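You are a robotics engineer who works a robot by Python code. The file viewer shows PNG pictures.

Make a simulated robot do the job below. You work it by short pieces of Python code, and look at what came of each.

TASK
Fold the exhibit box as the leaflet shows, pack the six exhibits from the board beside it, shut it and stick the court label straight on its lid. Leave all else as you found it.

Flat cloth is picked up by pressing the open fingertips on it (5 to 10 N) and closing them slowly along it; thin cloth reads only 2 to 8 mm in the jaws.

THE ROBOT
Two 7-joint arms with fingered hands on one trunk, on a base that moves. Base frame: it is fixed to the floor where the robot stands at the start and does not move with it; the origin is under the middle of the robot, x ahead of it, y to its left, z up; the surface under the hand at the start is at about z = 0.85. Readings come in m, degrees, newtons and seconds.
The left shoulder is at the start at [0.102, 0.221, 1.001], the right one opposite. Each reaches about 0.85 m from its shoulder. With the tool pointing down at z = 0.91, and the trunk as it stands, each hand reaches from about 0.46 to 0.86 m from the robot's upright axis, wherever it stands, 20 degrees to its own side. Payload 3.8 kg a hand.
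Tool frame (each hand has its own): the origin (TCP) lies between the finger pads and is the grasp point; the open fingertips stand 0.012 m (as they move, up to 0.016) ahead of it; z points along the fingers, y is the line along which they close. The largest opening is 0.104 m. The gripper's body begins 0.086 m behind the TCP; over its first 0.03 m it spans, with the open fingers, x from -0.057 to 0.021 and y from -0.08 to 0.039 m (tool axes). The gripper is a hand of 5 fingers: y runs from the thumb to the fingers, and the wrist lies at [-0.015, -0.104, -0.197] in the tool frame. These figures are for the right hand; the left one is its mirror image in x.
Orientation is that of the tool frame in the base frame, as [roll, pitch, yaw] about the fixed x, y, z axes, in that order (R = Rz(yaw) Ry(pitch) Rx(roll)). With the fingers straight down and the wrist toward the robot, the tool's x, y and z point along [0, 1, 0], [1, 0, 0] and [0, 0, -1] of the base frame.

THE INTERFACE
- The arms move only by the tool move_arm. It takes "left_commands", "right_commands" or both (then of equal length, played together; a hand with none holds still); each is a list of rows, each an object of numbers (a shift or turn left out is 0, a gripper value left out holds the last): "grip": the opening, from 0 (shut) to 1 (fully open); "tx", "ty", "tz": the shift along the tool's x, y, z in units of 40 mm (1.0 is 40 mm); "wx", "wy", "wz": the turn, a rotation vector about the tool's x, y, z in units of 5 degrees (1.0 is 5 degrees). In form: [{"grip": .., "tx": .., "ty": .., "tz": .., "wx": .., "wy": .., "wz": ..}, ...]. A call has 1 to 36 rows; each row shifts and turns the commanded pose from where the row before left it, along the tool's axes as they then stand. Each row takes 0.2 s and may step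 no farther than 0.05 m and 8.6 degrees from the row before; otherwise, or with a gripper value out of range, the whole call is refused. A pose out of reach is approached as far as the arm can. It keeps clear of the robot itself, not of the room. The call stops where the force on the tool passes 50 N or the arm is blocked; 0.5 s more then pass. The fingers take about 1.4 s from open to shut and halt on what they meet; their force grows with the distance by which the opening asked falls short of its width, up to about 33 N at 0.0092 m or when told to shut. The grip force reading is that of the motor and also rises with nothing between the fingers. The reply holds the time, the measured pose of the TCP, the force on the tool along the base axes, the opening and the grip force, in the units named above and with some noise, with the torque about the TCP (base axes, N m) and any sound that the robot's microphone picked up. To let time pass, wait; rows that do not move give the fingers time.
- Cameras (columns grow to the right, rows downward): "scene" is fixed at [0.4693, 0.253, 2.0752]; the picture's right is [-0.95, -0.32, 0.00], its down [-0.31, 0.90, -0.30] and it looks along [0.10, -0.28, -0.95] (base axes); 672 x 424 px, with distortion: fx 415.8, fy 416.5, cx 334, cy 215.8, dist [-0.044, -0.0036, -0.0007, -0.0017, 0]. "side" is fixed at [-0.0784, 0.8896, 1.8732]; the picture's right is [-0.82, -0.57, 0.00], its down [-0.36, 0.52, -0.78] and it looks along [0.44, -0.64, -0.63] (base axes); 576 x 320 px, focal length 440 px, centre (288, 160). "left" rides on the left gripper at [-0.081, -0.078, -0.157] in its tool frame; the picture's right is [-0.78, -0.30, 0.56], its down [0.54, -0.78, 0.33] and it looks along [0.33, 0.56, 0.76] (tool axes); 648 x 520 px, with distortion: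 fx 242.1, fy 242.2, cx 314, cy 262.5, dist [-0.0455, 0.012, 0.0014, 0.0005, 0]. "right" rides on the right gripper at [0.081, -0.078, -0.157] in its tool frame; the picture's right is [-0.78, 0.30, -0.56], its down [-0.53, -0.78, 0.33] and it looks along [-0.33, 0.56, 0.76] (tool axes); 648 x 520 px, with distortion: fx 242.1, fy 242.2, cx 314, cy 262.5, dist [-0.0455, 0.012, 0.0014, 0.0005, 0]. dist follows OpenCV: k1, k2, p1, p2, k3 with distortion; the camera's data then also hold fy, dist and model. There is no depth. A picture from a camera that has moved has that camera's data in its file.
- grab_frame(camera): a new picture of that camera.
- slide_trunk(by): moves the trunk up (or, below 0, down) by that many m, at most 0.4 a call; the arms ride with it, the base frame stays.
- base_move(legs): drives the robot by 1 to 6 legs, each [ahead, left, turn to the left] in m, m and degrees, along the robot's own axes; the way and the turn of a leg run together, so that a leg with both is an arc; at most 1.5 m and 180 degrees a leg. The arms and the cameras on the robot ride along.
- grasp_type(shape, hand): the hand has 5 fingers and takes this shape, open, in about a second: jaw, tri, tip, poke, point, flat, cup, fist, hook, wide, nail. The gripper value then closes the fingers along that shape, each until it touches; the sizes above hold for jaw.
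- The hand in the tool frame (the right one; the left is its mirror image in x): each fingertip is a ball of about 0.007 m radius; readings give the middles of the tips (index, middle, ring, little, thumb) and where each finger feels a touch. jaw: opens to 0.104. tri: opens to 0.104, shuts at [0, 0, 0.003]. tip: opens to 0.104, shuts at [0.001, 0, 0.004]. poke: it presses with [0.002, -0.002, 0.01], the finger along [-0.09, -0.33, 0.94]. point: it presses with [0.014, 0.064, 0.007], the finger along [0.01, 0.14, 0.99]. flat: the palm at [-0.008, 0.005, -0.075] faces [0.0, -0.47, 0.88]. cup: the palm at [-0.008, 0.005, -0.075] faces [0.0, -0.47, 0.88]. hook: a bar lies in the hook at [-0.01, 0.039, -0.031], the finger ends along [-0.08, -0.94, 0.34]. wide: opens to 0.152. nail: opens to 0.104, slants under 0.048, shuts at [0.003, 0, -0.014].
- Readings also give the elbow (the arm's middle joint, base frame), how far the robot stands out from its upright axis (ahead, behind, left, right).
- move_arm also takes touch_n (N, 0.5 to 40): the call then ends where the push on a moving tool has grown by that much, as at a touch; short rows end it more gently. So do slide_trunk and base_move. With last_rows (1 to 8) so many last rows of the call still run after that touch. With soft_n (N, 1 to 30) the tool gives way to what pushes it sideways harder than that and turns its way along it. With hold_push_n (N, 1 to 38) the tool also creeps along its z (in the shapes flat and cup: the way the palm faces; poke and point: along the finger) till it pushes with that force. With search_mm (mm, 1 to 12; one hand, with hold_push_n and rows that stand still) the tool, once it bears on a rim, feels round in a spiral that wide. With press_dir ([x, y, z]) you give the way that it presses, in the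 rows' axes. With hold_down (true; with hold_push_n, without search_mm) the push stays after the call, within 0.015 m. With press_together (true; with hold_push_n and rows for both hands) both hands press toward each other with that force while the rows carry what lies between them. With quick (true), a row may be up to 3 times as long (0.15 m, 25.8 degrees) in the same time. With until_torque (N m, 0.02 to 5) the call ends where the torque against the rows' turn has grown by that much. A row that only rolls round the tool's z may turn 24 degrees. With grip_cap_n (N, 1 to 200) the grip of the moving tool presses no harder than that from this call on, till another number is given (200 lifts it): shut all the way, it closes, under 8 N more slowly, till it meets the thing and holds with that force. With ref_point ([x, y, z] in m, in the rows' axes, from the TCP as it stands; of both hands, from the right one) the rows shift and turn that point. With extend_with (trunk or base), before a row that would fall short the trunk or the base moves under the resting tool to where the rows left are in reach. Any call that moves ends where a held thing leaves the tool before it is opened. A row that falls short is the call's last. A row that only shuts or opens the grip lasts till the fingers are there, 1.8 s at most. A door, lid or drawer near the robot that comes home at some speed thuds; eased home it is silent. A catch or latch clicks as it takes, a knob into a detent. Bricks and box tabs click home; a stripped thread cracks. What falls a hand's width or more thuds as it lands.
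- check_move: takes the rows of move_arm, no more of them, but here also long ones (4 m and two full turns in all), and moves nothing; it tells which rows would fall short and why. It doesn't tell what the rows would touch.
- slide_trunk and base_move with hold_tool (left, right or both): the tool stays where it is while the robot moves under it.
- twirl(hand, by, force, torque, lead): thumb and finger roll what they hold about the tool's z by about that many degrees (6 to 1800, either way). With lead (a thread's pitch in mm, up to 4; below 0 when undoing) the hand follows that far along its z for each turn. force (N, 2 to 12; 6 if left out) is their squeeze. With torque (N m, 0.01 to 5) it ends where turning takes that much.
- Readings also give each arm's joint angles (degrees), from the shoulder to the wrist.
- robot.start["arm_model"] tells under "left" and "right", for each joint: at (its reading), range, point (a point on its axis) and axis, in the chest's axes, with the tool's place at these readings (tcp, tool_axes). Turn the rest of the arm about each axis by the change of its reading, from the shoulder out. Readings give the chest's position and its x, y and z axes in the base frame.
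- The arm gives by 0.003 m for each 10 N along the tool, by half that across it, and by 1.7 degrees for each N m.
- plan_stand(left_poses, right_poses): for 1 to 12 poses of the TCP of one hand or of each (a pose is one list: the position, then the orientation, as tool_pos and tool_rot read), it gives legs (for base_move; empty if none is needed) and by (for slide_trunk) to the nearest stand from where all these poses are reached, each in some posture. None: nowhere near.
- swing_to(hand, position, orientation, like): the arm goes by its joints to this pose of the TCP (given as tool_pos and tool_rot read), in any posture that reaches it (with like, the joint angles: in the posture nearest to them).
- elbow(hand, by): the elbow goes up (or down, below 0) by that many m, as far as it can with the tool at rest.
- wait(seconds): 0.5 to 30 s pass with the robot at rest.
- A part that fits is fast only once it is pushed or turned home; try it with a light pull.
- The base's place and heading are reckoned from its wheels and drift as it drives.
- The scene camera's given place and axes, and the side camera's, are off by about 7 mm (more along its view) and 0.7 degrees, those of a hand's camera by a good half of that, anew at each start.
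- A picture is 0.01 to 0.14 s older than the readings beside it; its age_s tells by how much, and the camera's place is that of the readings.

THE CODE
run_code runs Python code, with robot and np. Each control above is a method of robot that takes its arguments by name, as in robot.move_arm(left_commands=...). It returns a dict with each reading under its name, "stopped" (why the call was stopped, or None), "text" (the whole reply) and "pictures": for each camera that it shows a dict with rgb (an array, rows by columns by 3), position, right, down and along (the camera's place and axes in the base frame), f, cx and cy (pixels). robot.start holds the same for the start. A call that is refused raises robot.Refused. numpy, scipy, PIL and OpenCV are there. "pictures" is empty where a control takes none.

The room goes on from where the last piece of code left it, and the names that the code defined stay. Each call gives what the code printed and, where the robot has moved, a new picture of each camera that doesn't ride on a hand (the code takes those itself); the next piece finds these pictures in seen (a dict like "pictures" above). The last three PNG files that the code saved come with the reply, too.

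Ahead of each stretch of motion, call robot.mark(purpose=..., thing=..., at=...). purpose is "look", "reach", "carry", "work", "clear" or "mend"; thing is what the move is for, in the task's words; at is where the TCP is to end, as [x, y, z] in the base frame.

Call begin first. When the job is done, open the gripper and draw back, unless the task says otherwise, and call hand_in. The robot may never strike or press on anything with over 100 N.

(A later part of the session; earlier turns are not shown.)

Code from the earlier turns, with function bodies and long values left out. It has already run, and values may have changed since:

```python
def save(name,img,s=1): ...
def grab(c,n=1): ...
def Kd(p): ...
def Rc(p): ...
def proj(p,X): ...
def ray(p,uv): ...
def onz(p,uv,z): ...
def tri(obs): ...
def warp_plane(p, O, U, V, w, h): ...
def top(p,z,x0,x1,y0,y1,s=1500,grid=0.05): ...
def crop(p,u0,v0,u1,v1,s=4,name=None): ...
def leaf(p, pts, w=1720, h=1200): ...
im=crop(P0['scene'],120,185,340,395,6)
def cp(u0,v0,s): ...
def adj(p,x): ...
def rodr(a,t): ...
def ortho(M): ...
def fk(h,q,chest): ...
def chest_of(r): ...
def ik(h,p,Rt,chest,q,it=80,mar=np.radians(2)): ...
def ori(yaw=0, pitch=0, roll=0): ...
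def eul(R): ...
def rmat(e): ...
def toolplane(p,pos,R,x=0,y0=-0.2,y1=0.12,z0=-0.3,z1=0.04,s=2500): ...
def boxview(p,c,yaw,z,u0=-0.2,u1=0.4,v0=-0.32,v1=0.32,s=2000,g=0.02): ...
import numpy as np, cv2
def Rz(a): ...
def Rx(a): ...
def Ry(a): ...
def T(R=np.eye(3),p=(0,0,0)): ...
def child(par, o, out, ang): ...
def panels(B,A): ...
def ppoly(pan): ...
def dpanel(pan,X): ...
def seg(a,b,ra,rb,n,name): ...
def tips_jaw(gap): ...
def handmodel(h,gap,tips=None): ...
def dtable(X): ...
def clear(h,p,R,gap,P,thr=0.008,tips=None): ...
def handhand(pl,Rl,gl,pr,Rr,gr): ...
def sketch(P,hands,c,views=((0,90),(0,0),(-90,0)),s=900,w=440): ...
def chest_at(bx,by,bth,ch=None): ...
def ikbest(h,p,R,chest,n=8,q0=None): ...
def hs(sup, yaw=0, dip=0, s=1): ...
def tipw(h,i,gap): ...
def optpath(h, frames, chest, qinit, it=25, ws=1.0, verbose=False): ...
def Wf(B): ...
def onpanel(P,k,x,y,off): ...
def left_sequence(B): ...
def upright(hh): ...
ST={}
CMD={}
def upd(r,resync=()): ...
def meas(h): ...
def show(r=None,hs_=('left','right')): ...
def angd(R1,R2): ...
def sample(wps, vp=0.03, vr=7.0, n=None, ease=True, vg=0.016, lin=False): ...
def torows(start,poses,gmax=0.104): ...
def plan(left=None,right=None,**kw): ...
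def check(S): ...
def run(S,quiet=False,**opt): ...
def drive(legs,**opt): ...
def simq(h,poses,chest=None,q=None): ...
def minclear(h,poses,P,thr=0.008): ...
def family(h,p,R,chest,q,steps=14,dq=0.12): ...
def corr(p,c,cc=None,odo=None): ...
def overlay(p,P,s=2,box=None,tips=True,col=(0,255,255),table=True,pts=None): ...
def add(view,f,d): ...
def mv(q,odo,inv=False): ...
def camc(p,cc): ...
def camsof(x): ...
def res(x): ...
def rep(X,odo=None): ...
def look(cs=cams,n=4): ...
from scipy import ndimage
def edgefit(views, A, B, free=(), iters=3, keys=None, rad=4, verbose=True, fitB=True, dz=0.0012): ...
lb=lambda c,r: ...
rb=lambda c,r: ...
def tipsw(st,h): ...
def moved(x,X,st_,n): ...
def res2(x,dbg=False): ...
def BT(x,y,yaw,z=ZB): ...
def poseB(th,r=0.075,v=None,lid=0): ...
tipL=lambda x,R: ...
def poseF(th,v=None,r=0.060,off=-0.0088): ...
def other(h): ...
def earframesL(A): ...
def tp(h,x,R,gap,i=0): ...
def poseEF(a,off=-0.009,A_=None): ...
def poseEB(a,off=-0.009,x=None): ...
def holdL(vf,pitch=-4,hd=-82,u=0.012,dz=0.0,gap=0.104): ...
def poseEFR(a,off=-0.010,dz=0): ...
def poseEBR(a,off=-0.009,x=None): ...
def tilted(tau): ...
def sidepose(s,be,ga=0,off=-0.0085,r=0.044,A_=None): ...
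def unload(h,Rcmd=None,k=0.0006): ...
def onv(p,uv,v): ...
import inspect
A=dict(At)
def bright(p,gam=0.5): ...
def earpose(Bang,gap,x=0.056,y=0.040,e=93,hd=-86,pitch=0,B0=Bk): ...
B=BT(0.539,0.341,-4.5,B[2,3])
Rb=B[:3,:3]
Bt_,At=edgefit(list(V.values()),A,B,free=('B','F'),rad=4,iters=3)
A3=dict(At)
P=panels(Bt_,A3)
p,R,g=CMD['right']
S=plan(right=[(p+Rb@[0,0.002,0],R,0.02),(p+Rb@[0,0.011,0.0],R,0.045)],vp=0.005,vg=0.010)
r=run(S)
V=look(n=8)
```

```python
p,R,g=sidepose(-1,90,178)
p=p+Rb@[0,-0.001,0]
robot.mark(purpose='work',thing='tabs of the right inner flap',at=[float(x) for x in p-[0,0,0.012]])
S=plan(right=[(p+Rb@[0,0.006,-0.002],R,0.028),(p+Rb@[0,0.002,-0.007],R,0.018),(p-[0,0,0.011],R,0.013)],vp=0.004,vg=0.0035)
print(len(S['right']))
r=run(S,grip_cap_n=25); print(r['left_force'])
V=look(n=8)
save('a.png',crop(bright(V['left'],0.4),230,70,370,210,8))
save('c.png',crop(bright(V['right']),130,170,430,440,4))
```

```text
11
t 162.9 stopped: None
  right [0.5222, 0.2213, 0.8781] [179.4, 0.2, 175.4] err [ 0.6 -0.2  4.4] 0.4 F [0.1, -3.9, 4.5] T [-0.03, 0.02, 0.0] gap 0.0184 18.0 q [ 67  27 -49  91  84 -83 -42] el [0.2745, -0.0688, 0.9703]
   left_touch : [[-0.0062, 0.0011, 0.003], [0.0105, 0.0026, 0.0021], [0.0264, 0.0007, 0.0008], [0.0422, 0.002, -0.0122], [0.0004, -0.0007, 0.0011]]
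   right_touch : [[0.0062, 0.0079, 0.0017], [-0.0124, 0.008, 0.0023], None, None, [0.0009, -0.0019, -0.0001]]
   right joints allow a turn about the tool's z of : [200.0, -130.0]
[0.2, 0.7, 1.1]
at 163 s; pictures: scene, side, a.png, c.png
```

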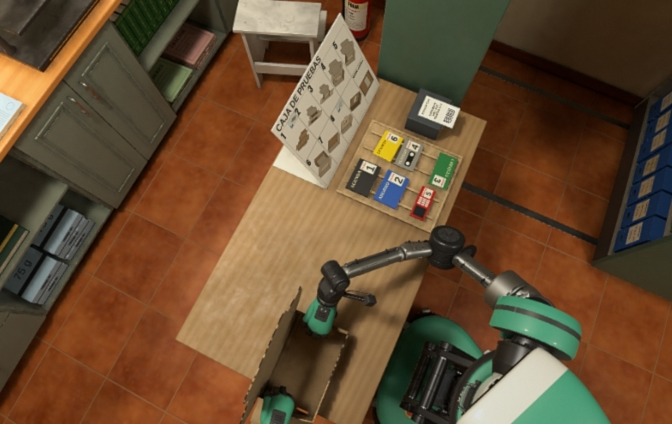

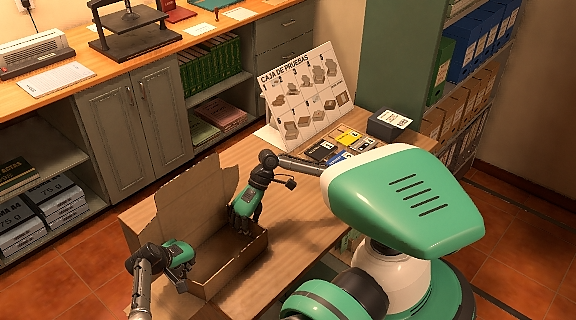

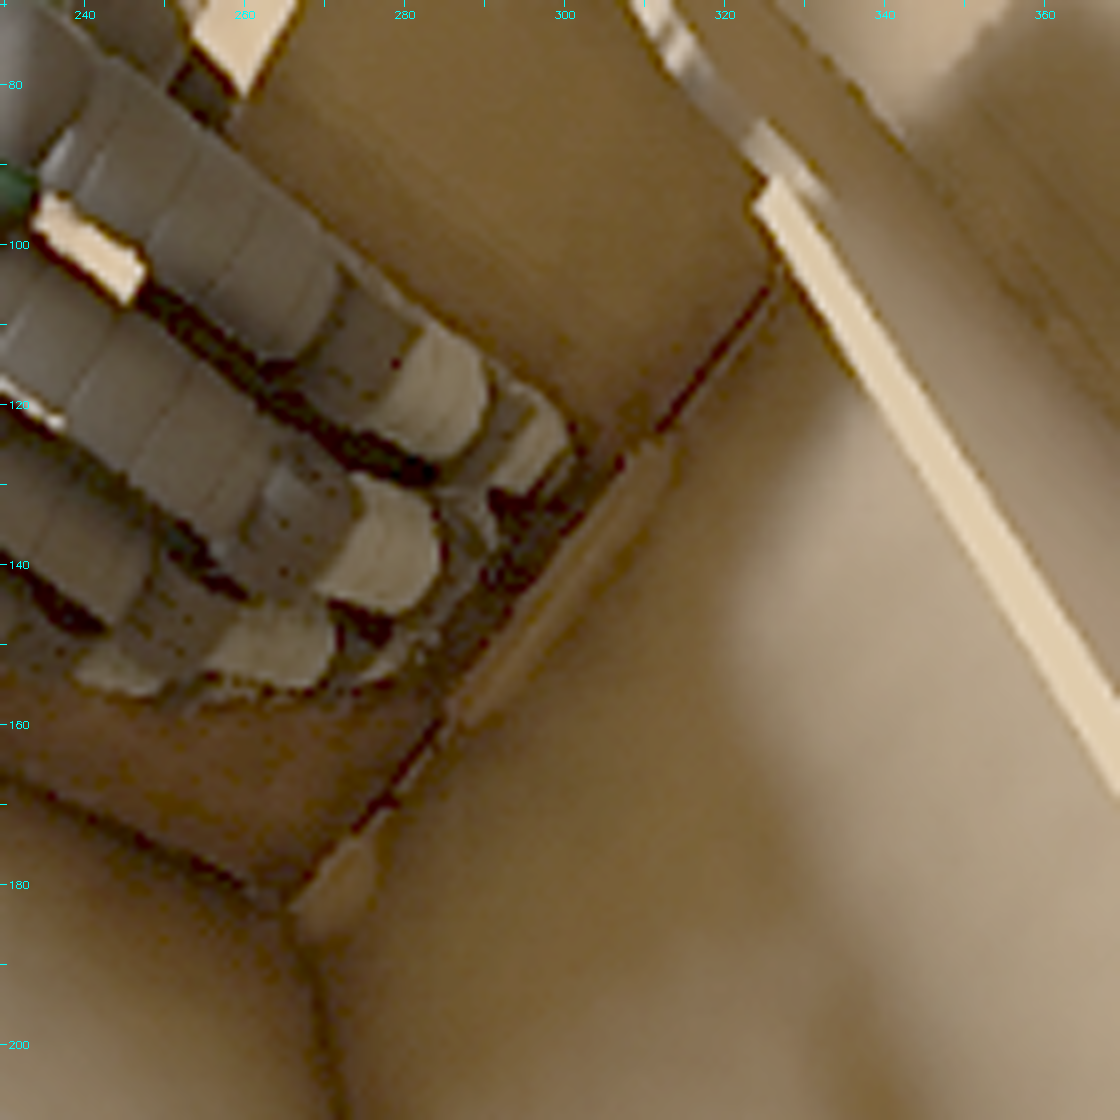

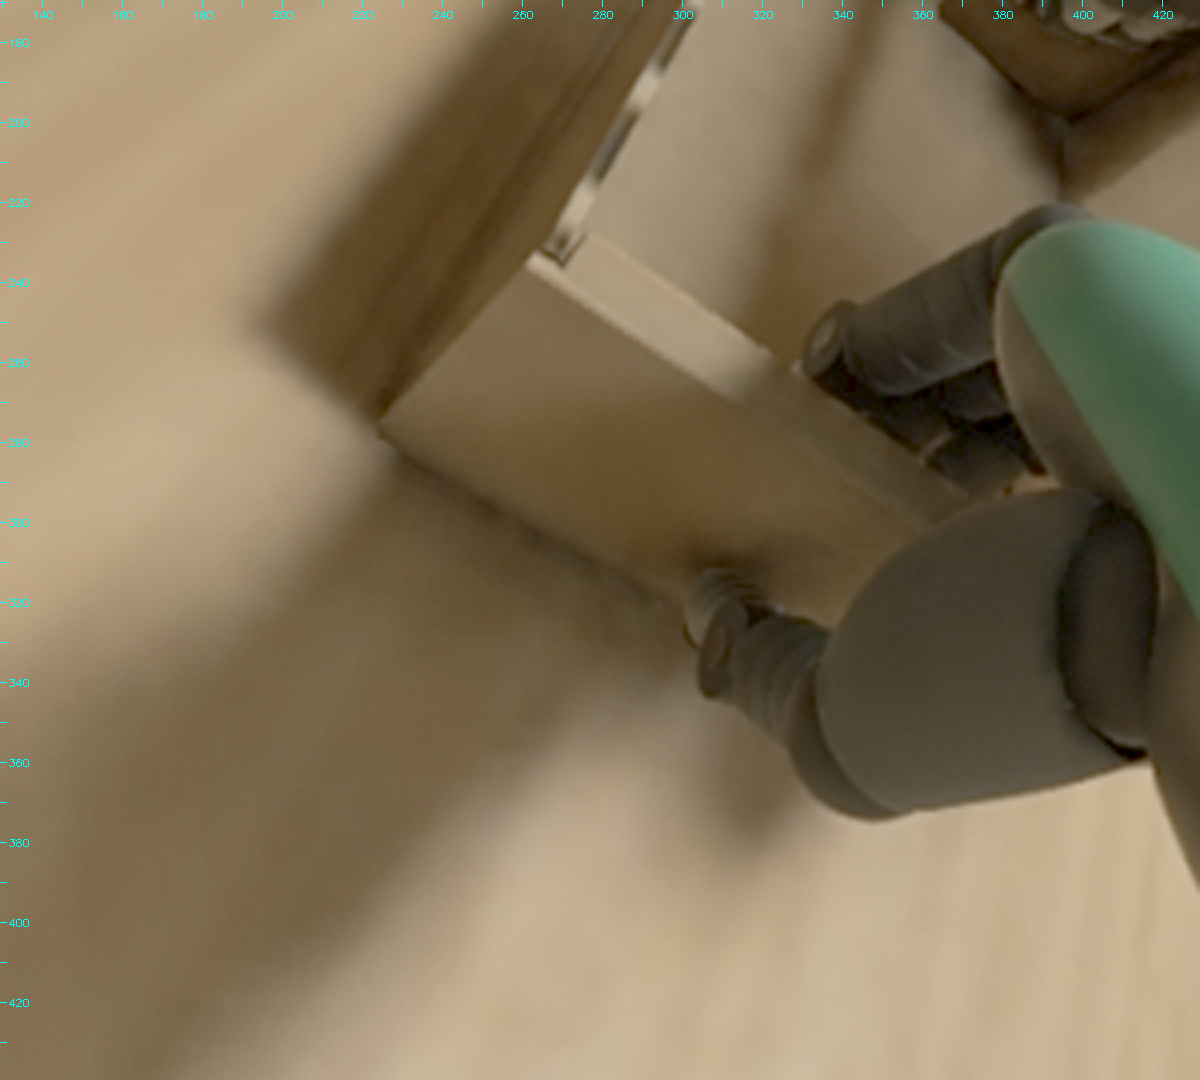

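```python
V=look(n=16)
Bt_,At=edgefit(list(V.values()),A,B,free=('B','F','sR'),rad=4,iters=3)
pl=V['left']
def bf(X,Bm=None):
    Bm=B if Bm is None else Bm
    return (np.array(X)-Bm[:3,3])@Bm[:3,:3]
for px in [(312,123),(326,106),(314.5,124.5),(284,160),(274,173),(300,135),(307,127.5),(265,183)]:
    print(px,np.round(bf(onz(pl,*px,0.8532) if True else 0,Bt_),4))
im=crop(bright(pl,0.45),255,95,335,190,12)
save('a.png',im)
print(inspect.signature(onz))
```

```text
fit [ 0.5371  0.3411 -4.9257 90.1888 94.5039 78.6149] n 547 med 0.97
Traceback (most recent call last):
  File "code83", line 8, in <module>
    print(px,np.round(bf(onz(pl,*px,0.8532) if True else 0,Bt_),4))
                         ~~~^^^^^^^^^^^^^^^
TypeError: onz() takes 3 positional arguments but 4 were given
at 163 s; pictures: none, as the robot has not moved
```

```python
for px in [(312,123),(326,106),(314.5,124.5),(284,160),(274,173),(300,135),(307,127.5),(265,183)]:
    print(px,np.round(bf(onz(pl,px,0.8532),Bt_),4))
save('a.png',crop(bright(pl,0.45),255,95,335,190,12))
A3=dict(A); A3.update(sR=90,iR=180,F=91,B=90)
Bt_,At=edgefit([pl],A3,B,free=('B','F'),rad=4,iters=3)
save('b.png',overlay(bright(pl),panels(Bt_,At),3,(170,10,600,500)))
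print(meas('left'),ST['left_force'])
```

```text
(312, 123) [-0.0253 -0.115   0.0015]
(326, 106) [-0.0505 -0.113   0.0015]
(314.5, 124.5) [-0.0274 -0.1076  0.0015]
(284, 160) [ 0.0348 -0.1149  0.0015]
(274, 173) [ 0.0594 -0.1154  0.0015]
(300, 135) [-0.003  -0.1212  0.0015]
(307, 127.5) [-0.0166 -0.1183  0.0015]
(265, 183) [ 0.0826 -0.1192  0.0015]
fit [ 0.5379  0.3428 -4.7825 90.8222 91.775 ] n 95 med 0.33
(array([0.5715, 0.4547, 0.8887]), array([[ 0.96943206, -0.01079991,  0.24512209],
       [-0.00507598, -0.99969977, -0.02397111],
       [ 0.24530739,  0.02199413, -0.96919582]])) [0.2, 0.7, 1.1]
at 163 s; pictures: a.png, b.png
```

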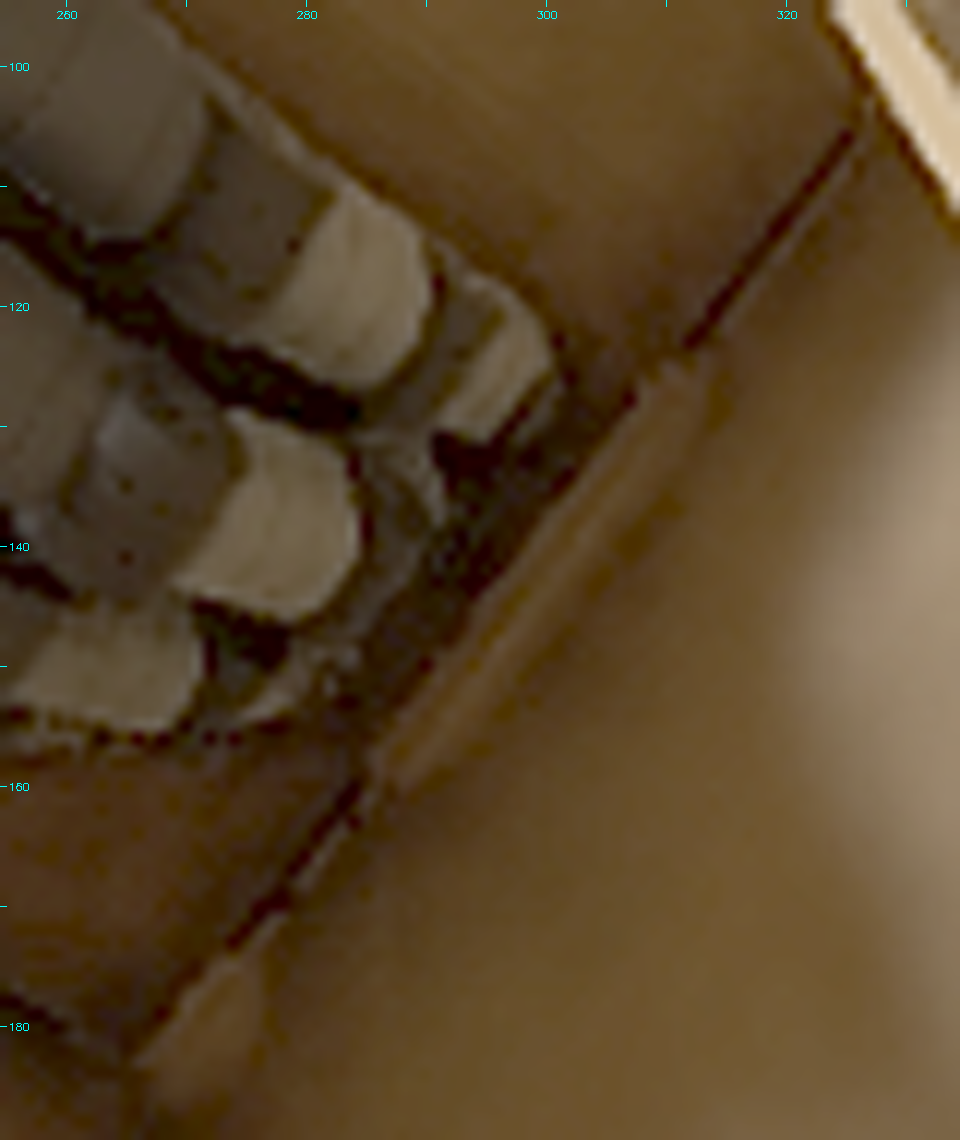

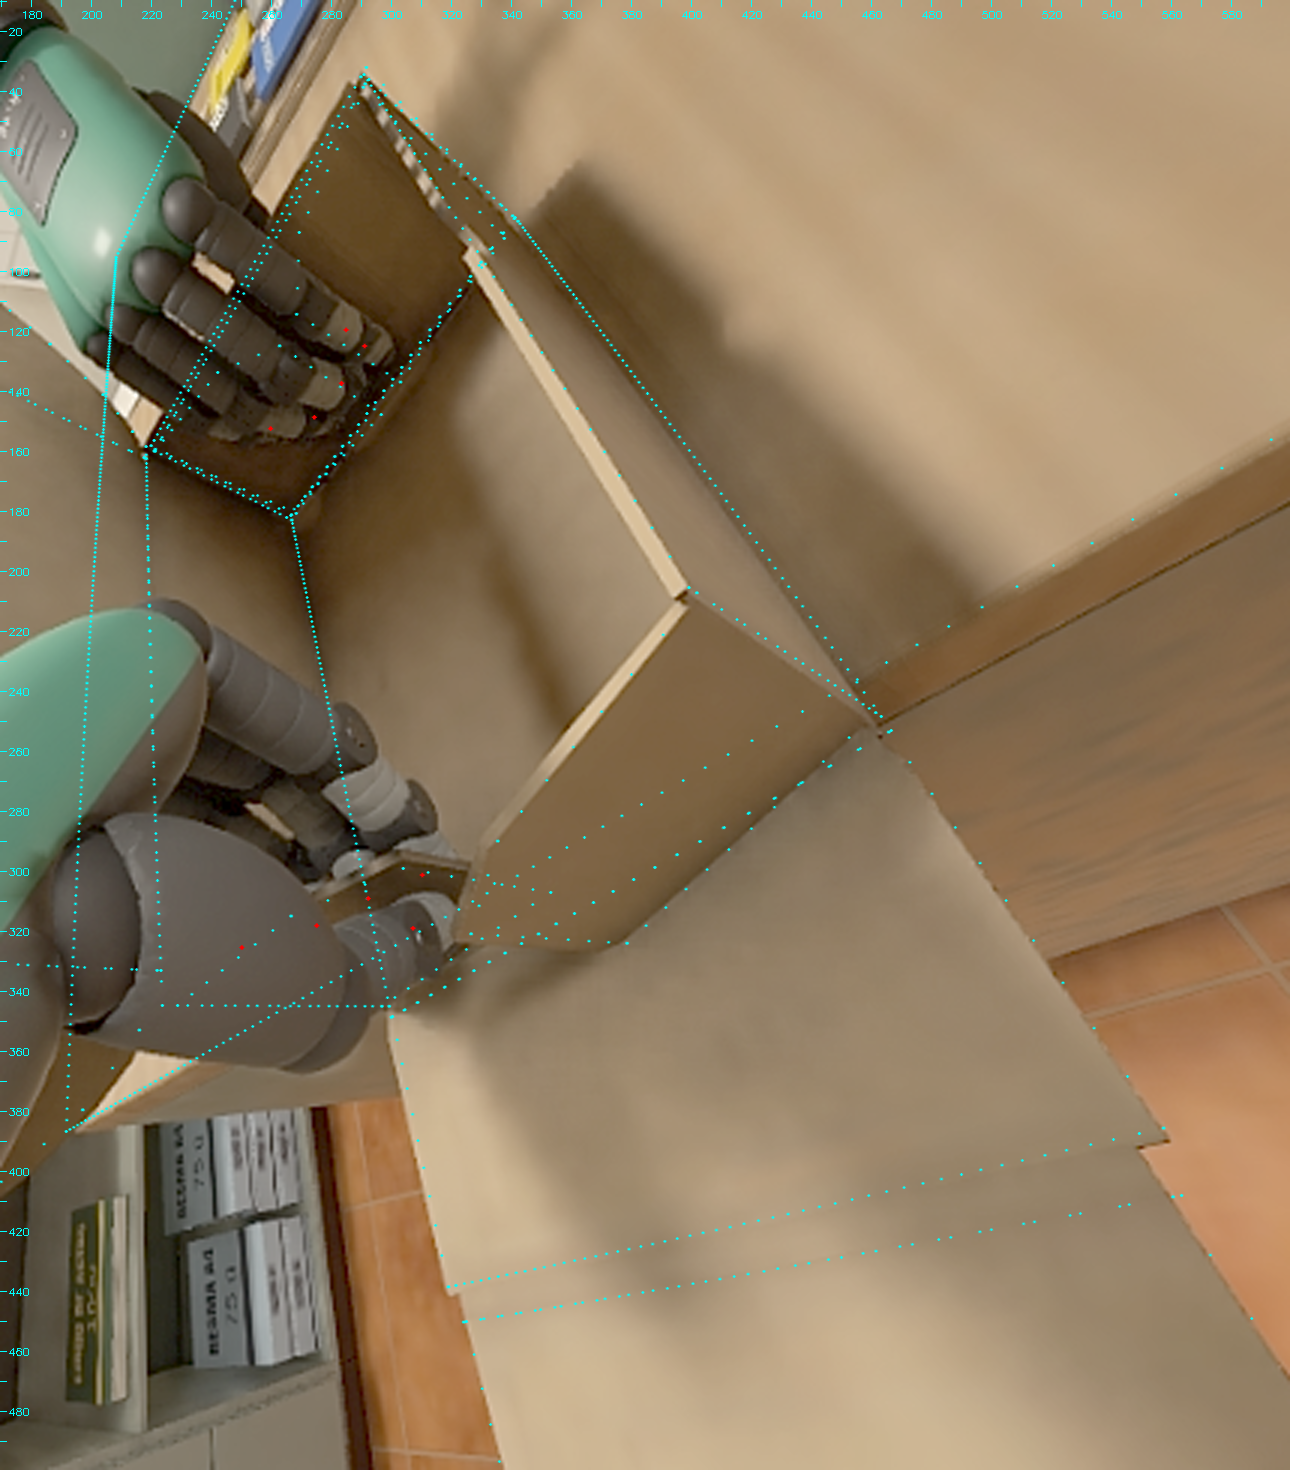

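```python
p,R,g=CMD['right']
p2=p+Rb@[0,-0.001,-0.003]
S={'right':[(p,R,0.006),(p+(p2-p)/2,R,0.003),(p2,R,0.0),(p2,R,0.0),(p2,R,0.0),(p2,R,0.0),(p2,R,0.0)]}
r=run(S,grip_cap_n=200); print(r['left_force']); print(r['right_fingertips'])
V=look(n=8)
save('a.png',crop(bright(V['left'],0.45),255,95,335,190,12))
save('c.png',crop(bright(V['right']),190,190,390,370,6))
```

```text
t 164.9 stopped: None
  right [0.5241, 0.2207, 0.8764] [179.4, 0.2, 175.7] err [2.6 0.2 5.7] 0.4 F [2.7, 0.2, 10.0] T [0.01, 0.04, 0.11] gap 0.011 32.9 q [ 67  27 -49  91  84 -83 -42] el [0.2768, -0.0683, 0.9705]
   left_mean force : [0.79, 0.09, 0.66]
   left_touch : [[-0.0049, 0.0025, 0.0025], [0.011, 0.0022, 0.0018], [0.0257, 0.0019, -0.0003], [0.0423, 0.0024, -0.0124], [-0.0008, -0.0011, 0.0011]]
   right_mean force : [0.02, -0.15, 9.64]
   right_touch : [[0.0085, 0.0076, 0.0026], [-0.0107, 0.0082, 0.0034], [-0.0261, 0.0069, -0.0005], [-0.0426, 0.0069, -0.0129], [0.0008, -0.0023, 0.0011]]
   right joints allow a turn about the tool's z of : [200.0, -130.0]
[-0.5, 0.5, 0.0]
[[0.0082, 0.0117, 0.0032], [-0.0106, 0.0117, 0.0026], [-0.0274, 0.0133, -0.0009], [-0.0416, 0.0125, -0.0122], [0.0014, -0.0071, -0.0003]]
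at 165 s; pictures: scene, side, a.png, c.png
```

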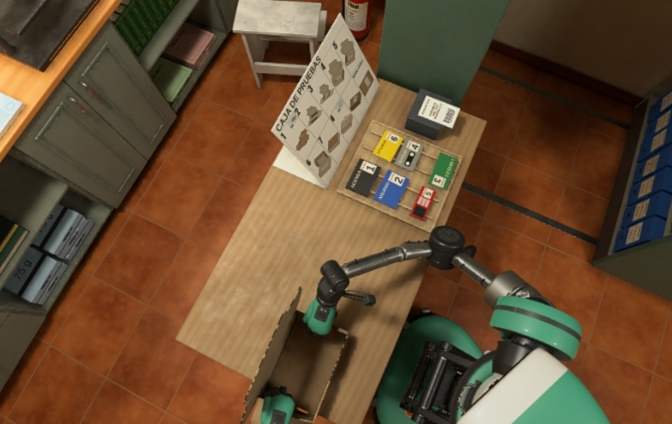

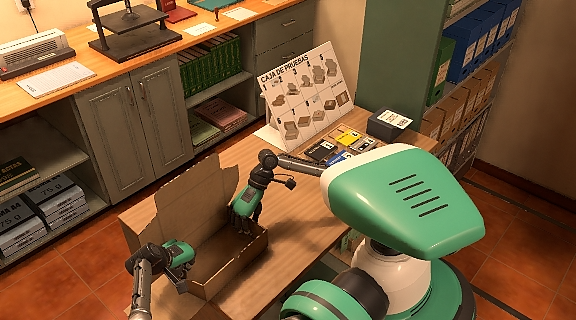

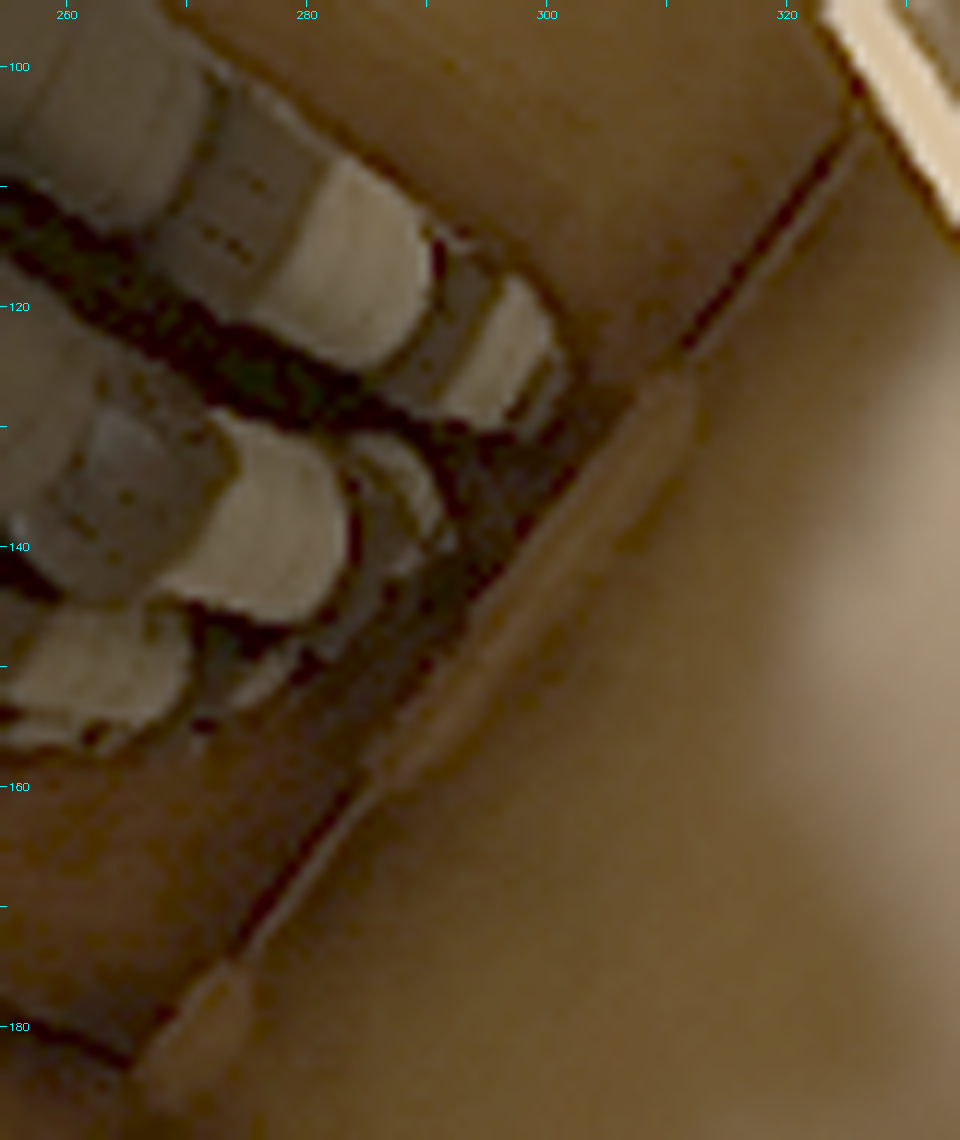

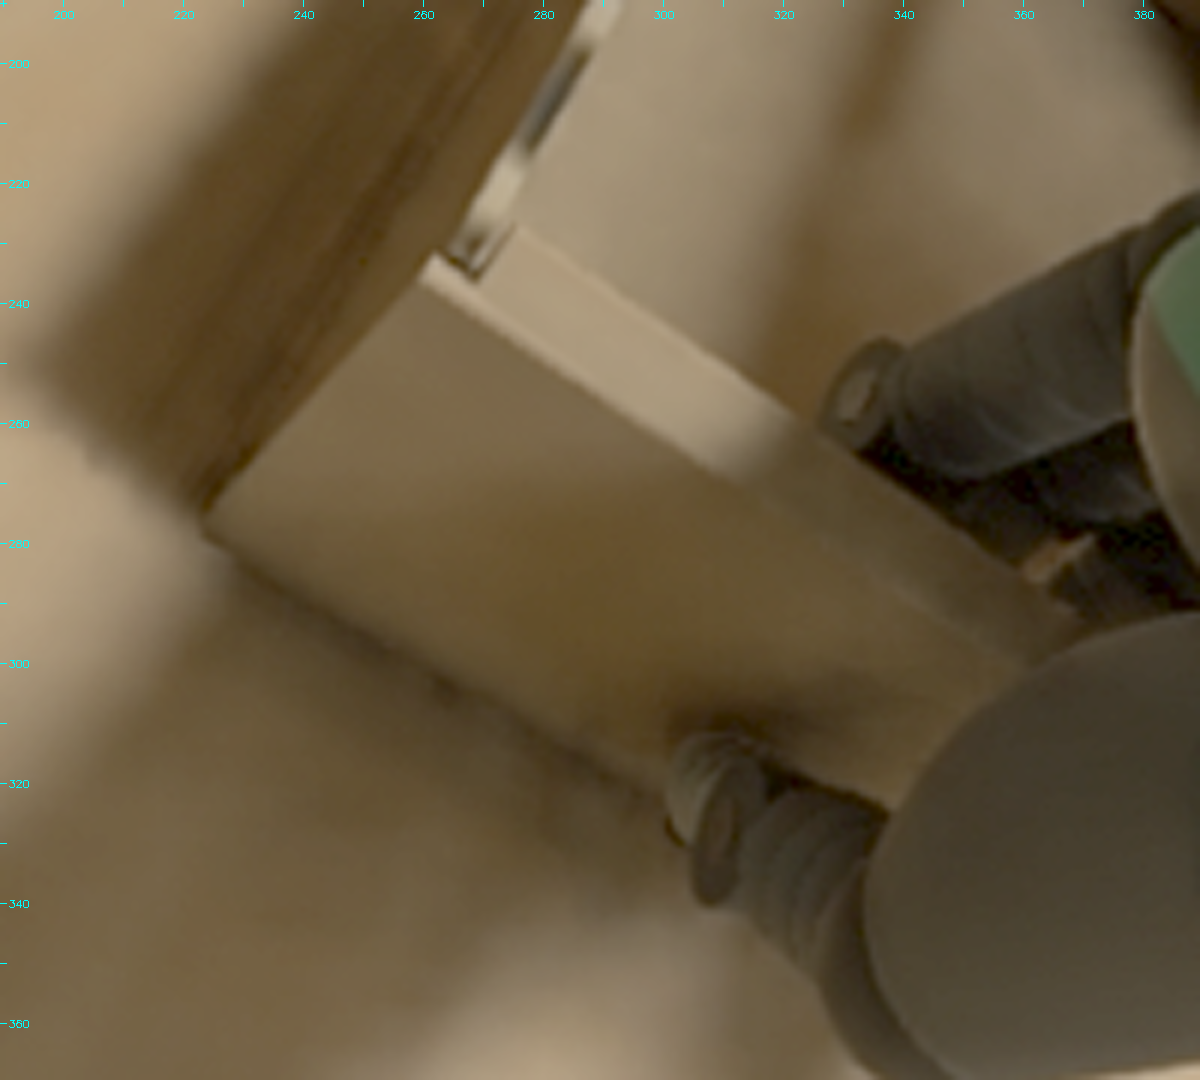

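```python
V=look(n=20)
save('a.png',crop(bright(V['left'],0.7),250,20,320,95,14))
save('b.png',crop(bright(V['right'],0.7),245,205,305,265,18))
save('c.png',crop(bright(V['left'],0.7),470,360,590,440,10))
print(bf(V['left']['position']),bf(V['right']['position']))
```

```text
[-0.09629706  0.18369914  0.15318297] [-0.08969323 -0.19740663  0.17722621]
at 165 s; pictures: a.png, b.png, c.png
```

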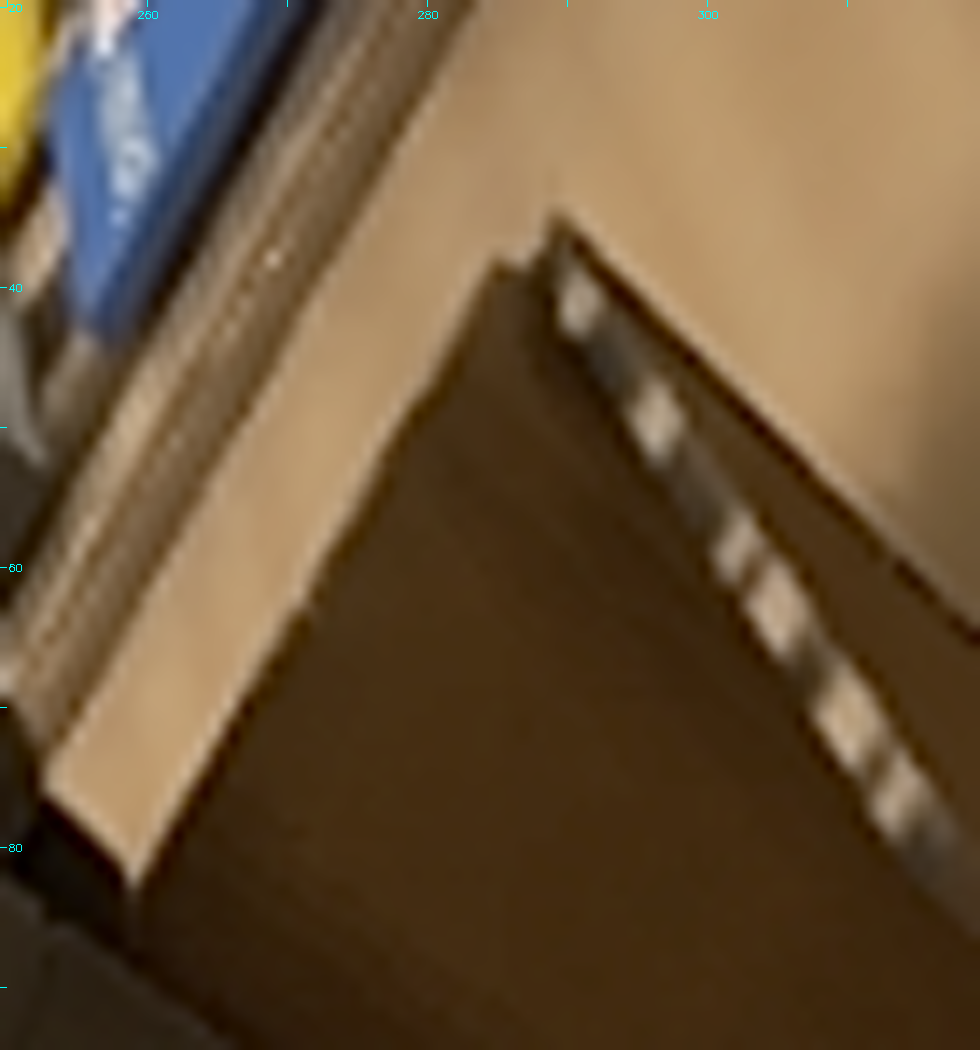

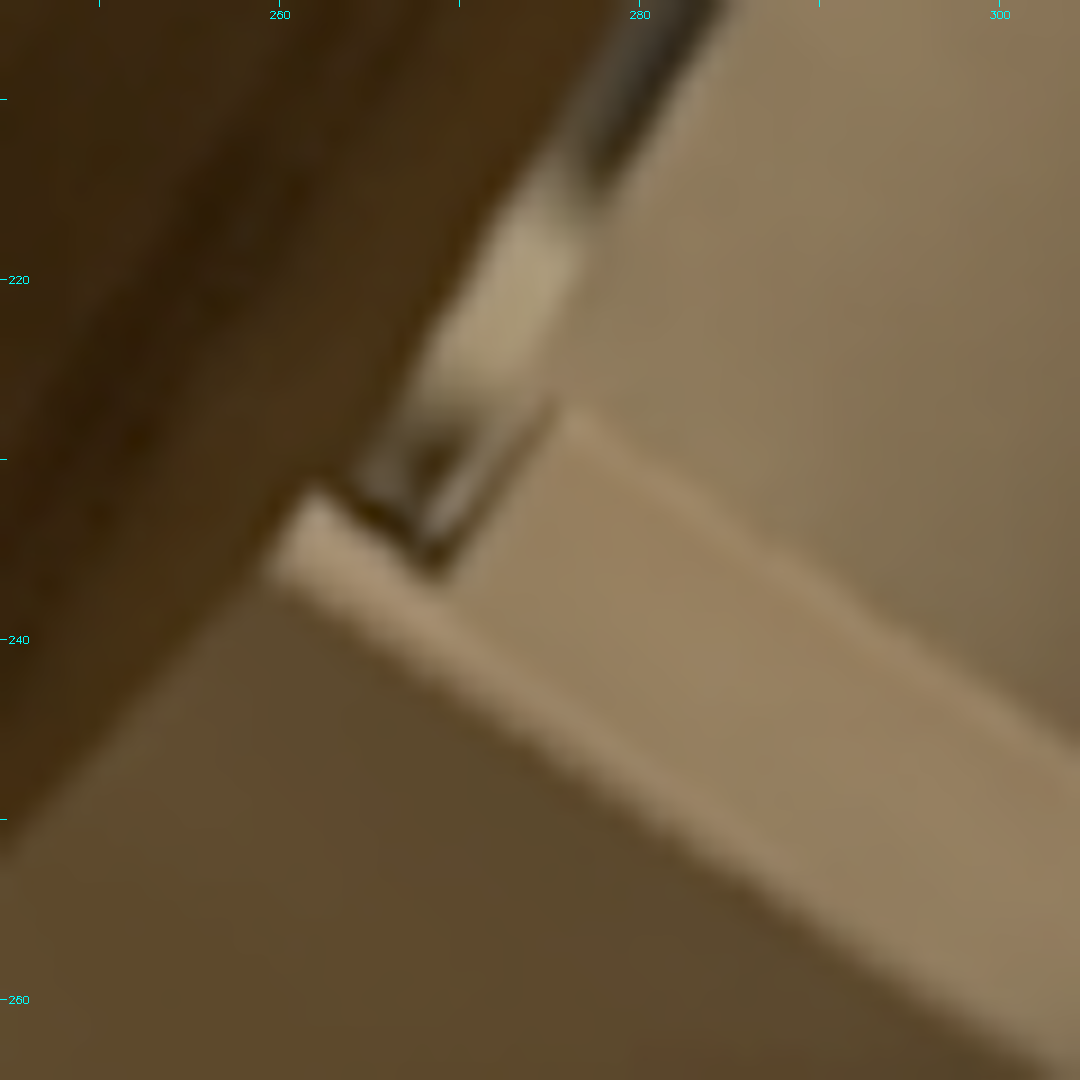

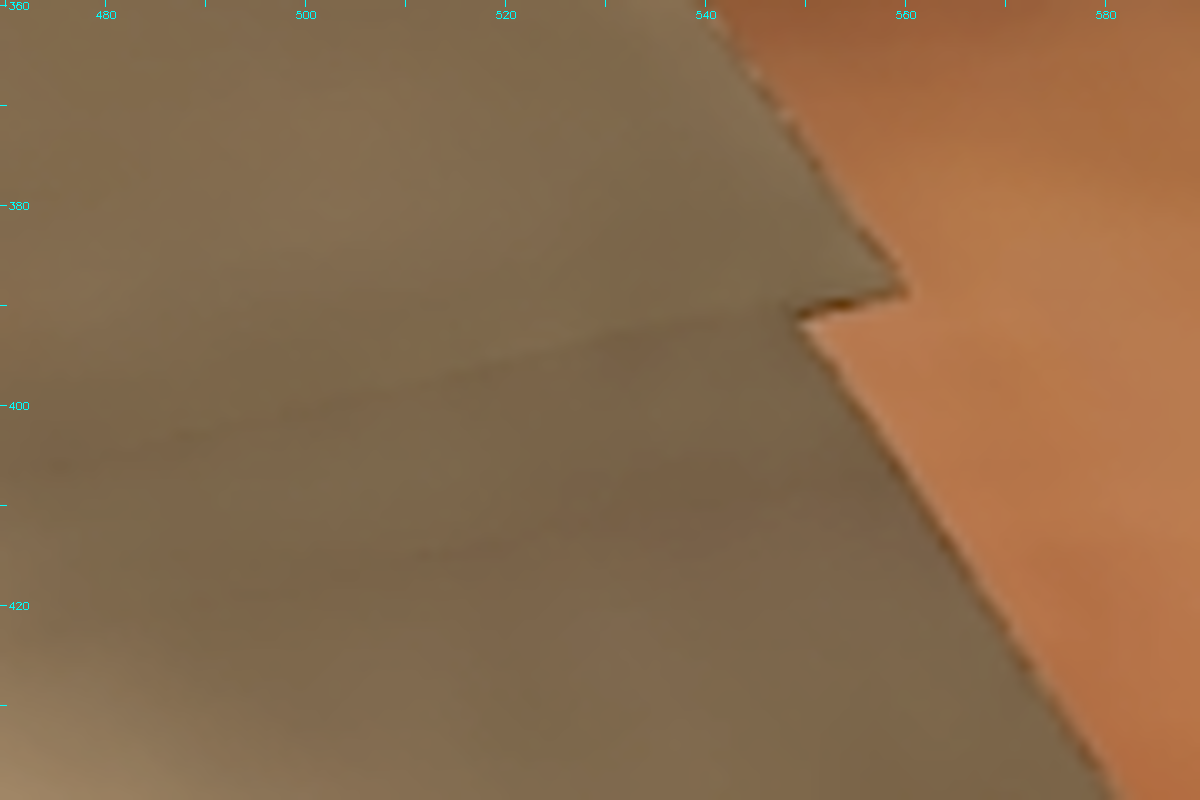

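```python
pr=V['right']
A3=dict(A); A3.update(sR=90,iR=180,F=91,B=90)
X0=onz(pr,(269,236.5),B[2,3]+0.0715); print(bf(X0), bf(onz(pr,(259.7,236),B[2,3]+0.0715)),bf(onz(pr,(262,231.5),B[2,3]+0.0715)),bf(onz(pr,(275.7,227),B[2,3]+0.0715)))
for sl in (-10,0,10,20,30,45):
    X1=X0+Rb@np.array([0,np.cos(np.radians(sl)),np.sin(np.radians(sl))])*0.006
    uv=proj(pr,np.array([X0,X1])); d=uv[1]-uv[0]; print(sl,np.round(d,1),np.degrees(np.arctan2(-d[1],d[0])).round(1))
# front wall top edge
print(bf(onz(pr,(266,232),B[2,3]+0.072)),bf(onz(pr,(281.5,204),B[2,3]+0.072)))
g=pr['rgb'].astype(float).mean(2)
n=np.array([0.535,-0.845]); 
for c in [(275,243),(285,249)]:
    print(np.round([ndimage.map_coordinates(g,[[c[1]+t*n[1]],[c[0]+t*n[0]]],order=1)[0] for t in np.arange(-6,18,1)]).astype(int))
g=V['left']['rgb'].astype(float); n=np.array([-0.87,-0.5])
for c in [(277,52),(267,69)]:
    for ch in range(3): print(np.round([np.mean([ndimage.map_coordinates(g[...,ch],[[c[1]+t*n[1]+s*0.87],[c[0]+t*n[0]-s*0.5]],order=1)[0] for s in range(-5,6)]) for t in np.arange(-4,8,0.75)]).astype(int))
```

```text
[-0.07346585 -0.12139845  0.0715    ] [-0.07777402 -0.12448056  0.0715    ] [-0.07793753 -0.12127837  0.0715    ] [-0.07281707 -0.11351998  0.0715    ]
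-10 [ 3.5 -6.9] 62.9
0 [ 4.4 -7.8] 60.7
10 [ 5.2 -8.6] 59.0
20 [ 5.8 -9.1] 57.5
30 [ 6.2 -9.3] 56.2
45 [ 6.5 -9.1] 54.3
[-0.07607533 -0.12043908  0.072     ] [-0.07647489 -0.09745434  0.072     ]
[ 42  41  42  56  78  93  97  92  91  91  92  93  94  94  94  94  93  92
  95 100  94  88  88  88]
[42 42 50 69 87 95 93 92 92 92 92 93 93 94 94 93 92 94 97 89 78 75 75 76]
[ 40  40  41  40  46  74 126 156 160 161 163 164 163 161 158 155]
[ 23  24  24  23  26  49  96 122 122 122 123 124 123 122 119 117]
[ 8  8  8  5  5 24 63 83 80 77 78 79 78 77 76 75]
[ 37  37  36  35  40  78 143 167 167 167 167 167 166 164 161 158]
[ 21  21  20  18  20  53 112 130 127 125 126 126 125 124 122 120]
[ 6  6  5  2  3 29 77 89 82 79 79 80 80 80 79 78]
at 165 s; pictures: none, as the robot has not moved
```

```python
p,R,g=CMD['right']
for cap in (12,4):
    r=run({'right':[(p,R,0.0)]*4},grip_cap_n=cap); print(r['right_fingertips'])
V=look(n=8)
save('a.png',crop(bright(V['left'],0.45),255,95,335,190,12))
save('c.png',crop(bright(V['right']),190,190,390,370,6))
```

```text
t 166.2 stopped: None
  right [0.5224, 0.2207, 0.876] [179.4, 0.3, 175.7] err [0.9 0.2 5.3] 0.5 F [0.4, 1.5, 10.6] T [0.01, -0.05, 0.08] gap 0.0125 12.5 q [ 67  27 -49  91  84 -83 -42] el [0.2728, -0.0673, 0.9706]
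   left_mean force : [-0.83, -0.46, -0.06]
   left_touch : [[-0.0041, 0.0031, 0.003], [0.0109, 0.0022, 0.0025], [0.0261, 0.002, 0.0005], [0.0424, 0.002, -0.0124], [-0.0002, -0.0014, 0.0008]]
   right_mean force : [0.49, 0.77, 10.31]
   right_touch : [[0.0063, 0.006, 0.0028], [-0.0103, 0.0071, 0.0028], [-0.0284, 0.0074, -0.0015], [-0.0425, 0.0067, -0.0114], [0.0001, -0.0033, 0.0009]]
   right joints allow a turn about the tool's z of : [200.0, -130.0]
[[0.0066, 0.0111, 0.0027], [-0.0101, 0.0121, 0.0023], [-0.0273, 0.012, -0.0012], [-0.043, 0.0114, -0.0119], [0.0009, -0.008, 0.0018]]
t 167.5 stopped: None
  right [0.5219, 0.2221, 0.8729] [179.6, 0.0, 175.6] err [0.4 1.6 2.2] 0.1 F [0.2, 3.1, 4.1] T [0.04, 0.0, 0.05] gap 0.0081 4.2 q [ 67  27 -50  91  84 -83 -42] el [0.277, -0.067, 0.9707]
   left_mean force : [-0.64, -0.59, 0.25]
   left_touch : [[-0.0041, 0.003, 0.0033], [0.0107, 0.0021, 0.0029], [0.0275, 0.0014, 0.0003], [0.0428, 0.0023, -0.0125], [-0.0002, 0.0, 0.0005]]
   right_mean force : [0.27, 1.99, 5.69]
   right_touch : [[0.0063, 0.0059, 0.0042], [-0.0105, 0.0062, 0.0026], None, [-0.0428, 0.0053, -0.0114], [0.0003, -0.0031, 0.0034]]
   right joints allow a turn about the tool's z of : [200.0, -130.0]
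[[0.0064, 0.0122, 0.0037], [-0.011, 0.012, 0.0028], [-0.0274, 0.0143, 0.0008], [-0.0424, 0.0107, -0.0124], [0.0002, -0.0091, 0.0021]]
at 168 s; pictures: scene, side, a.png, c.png
```

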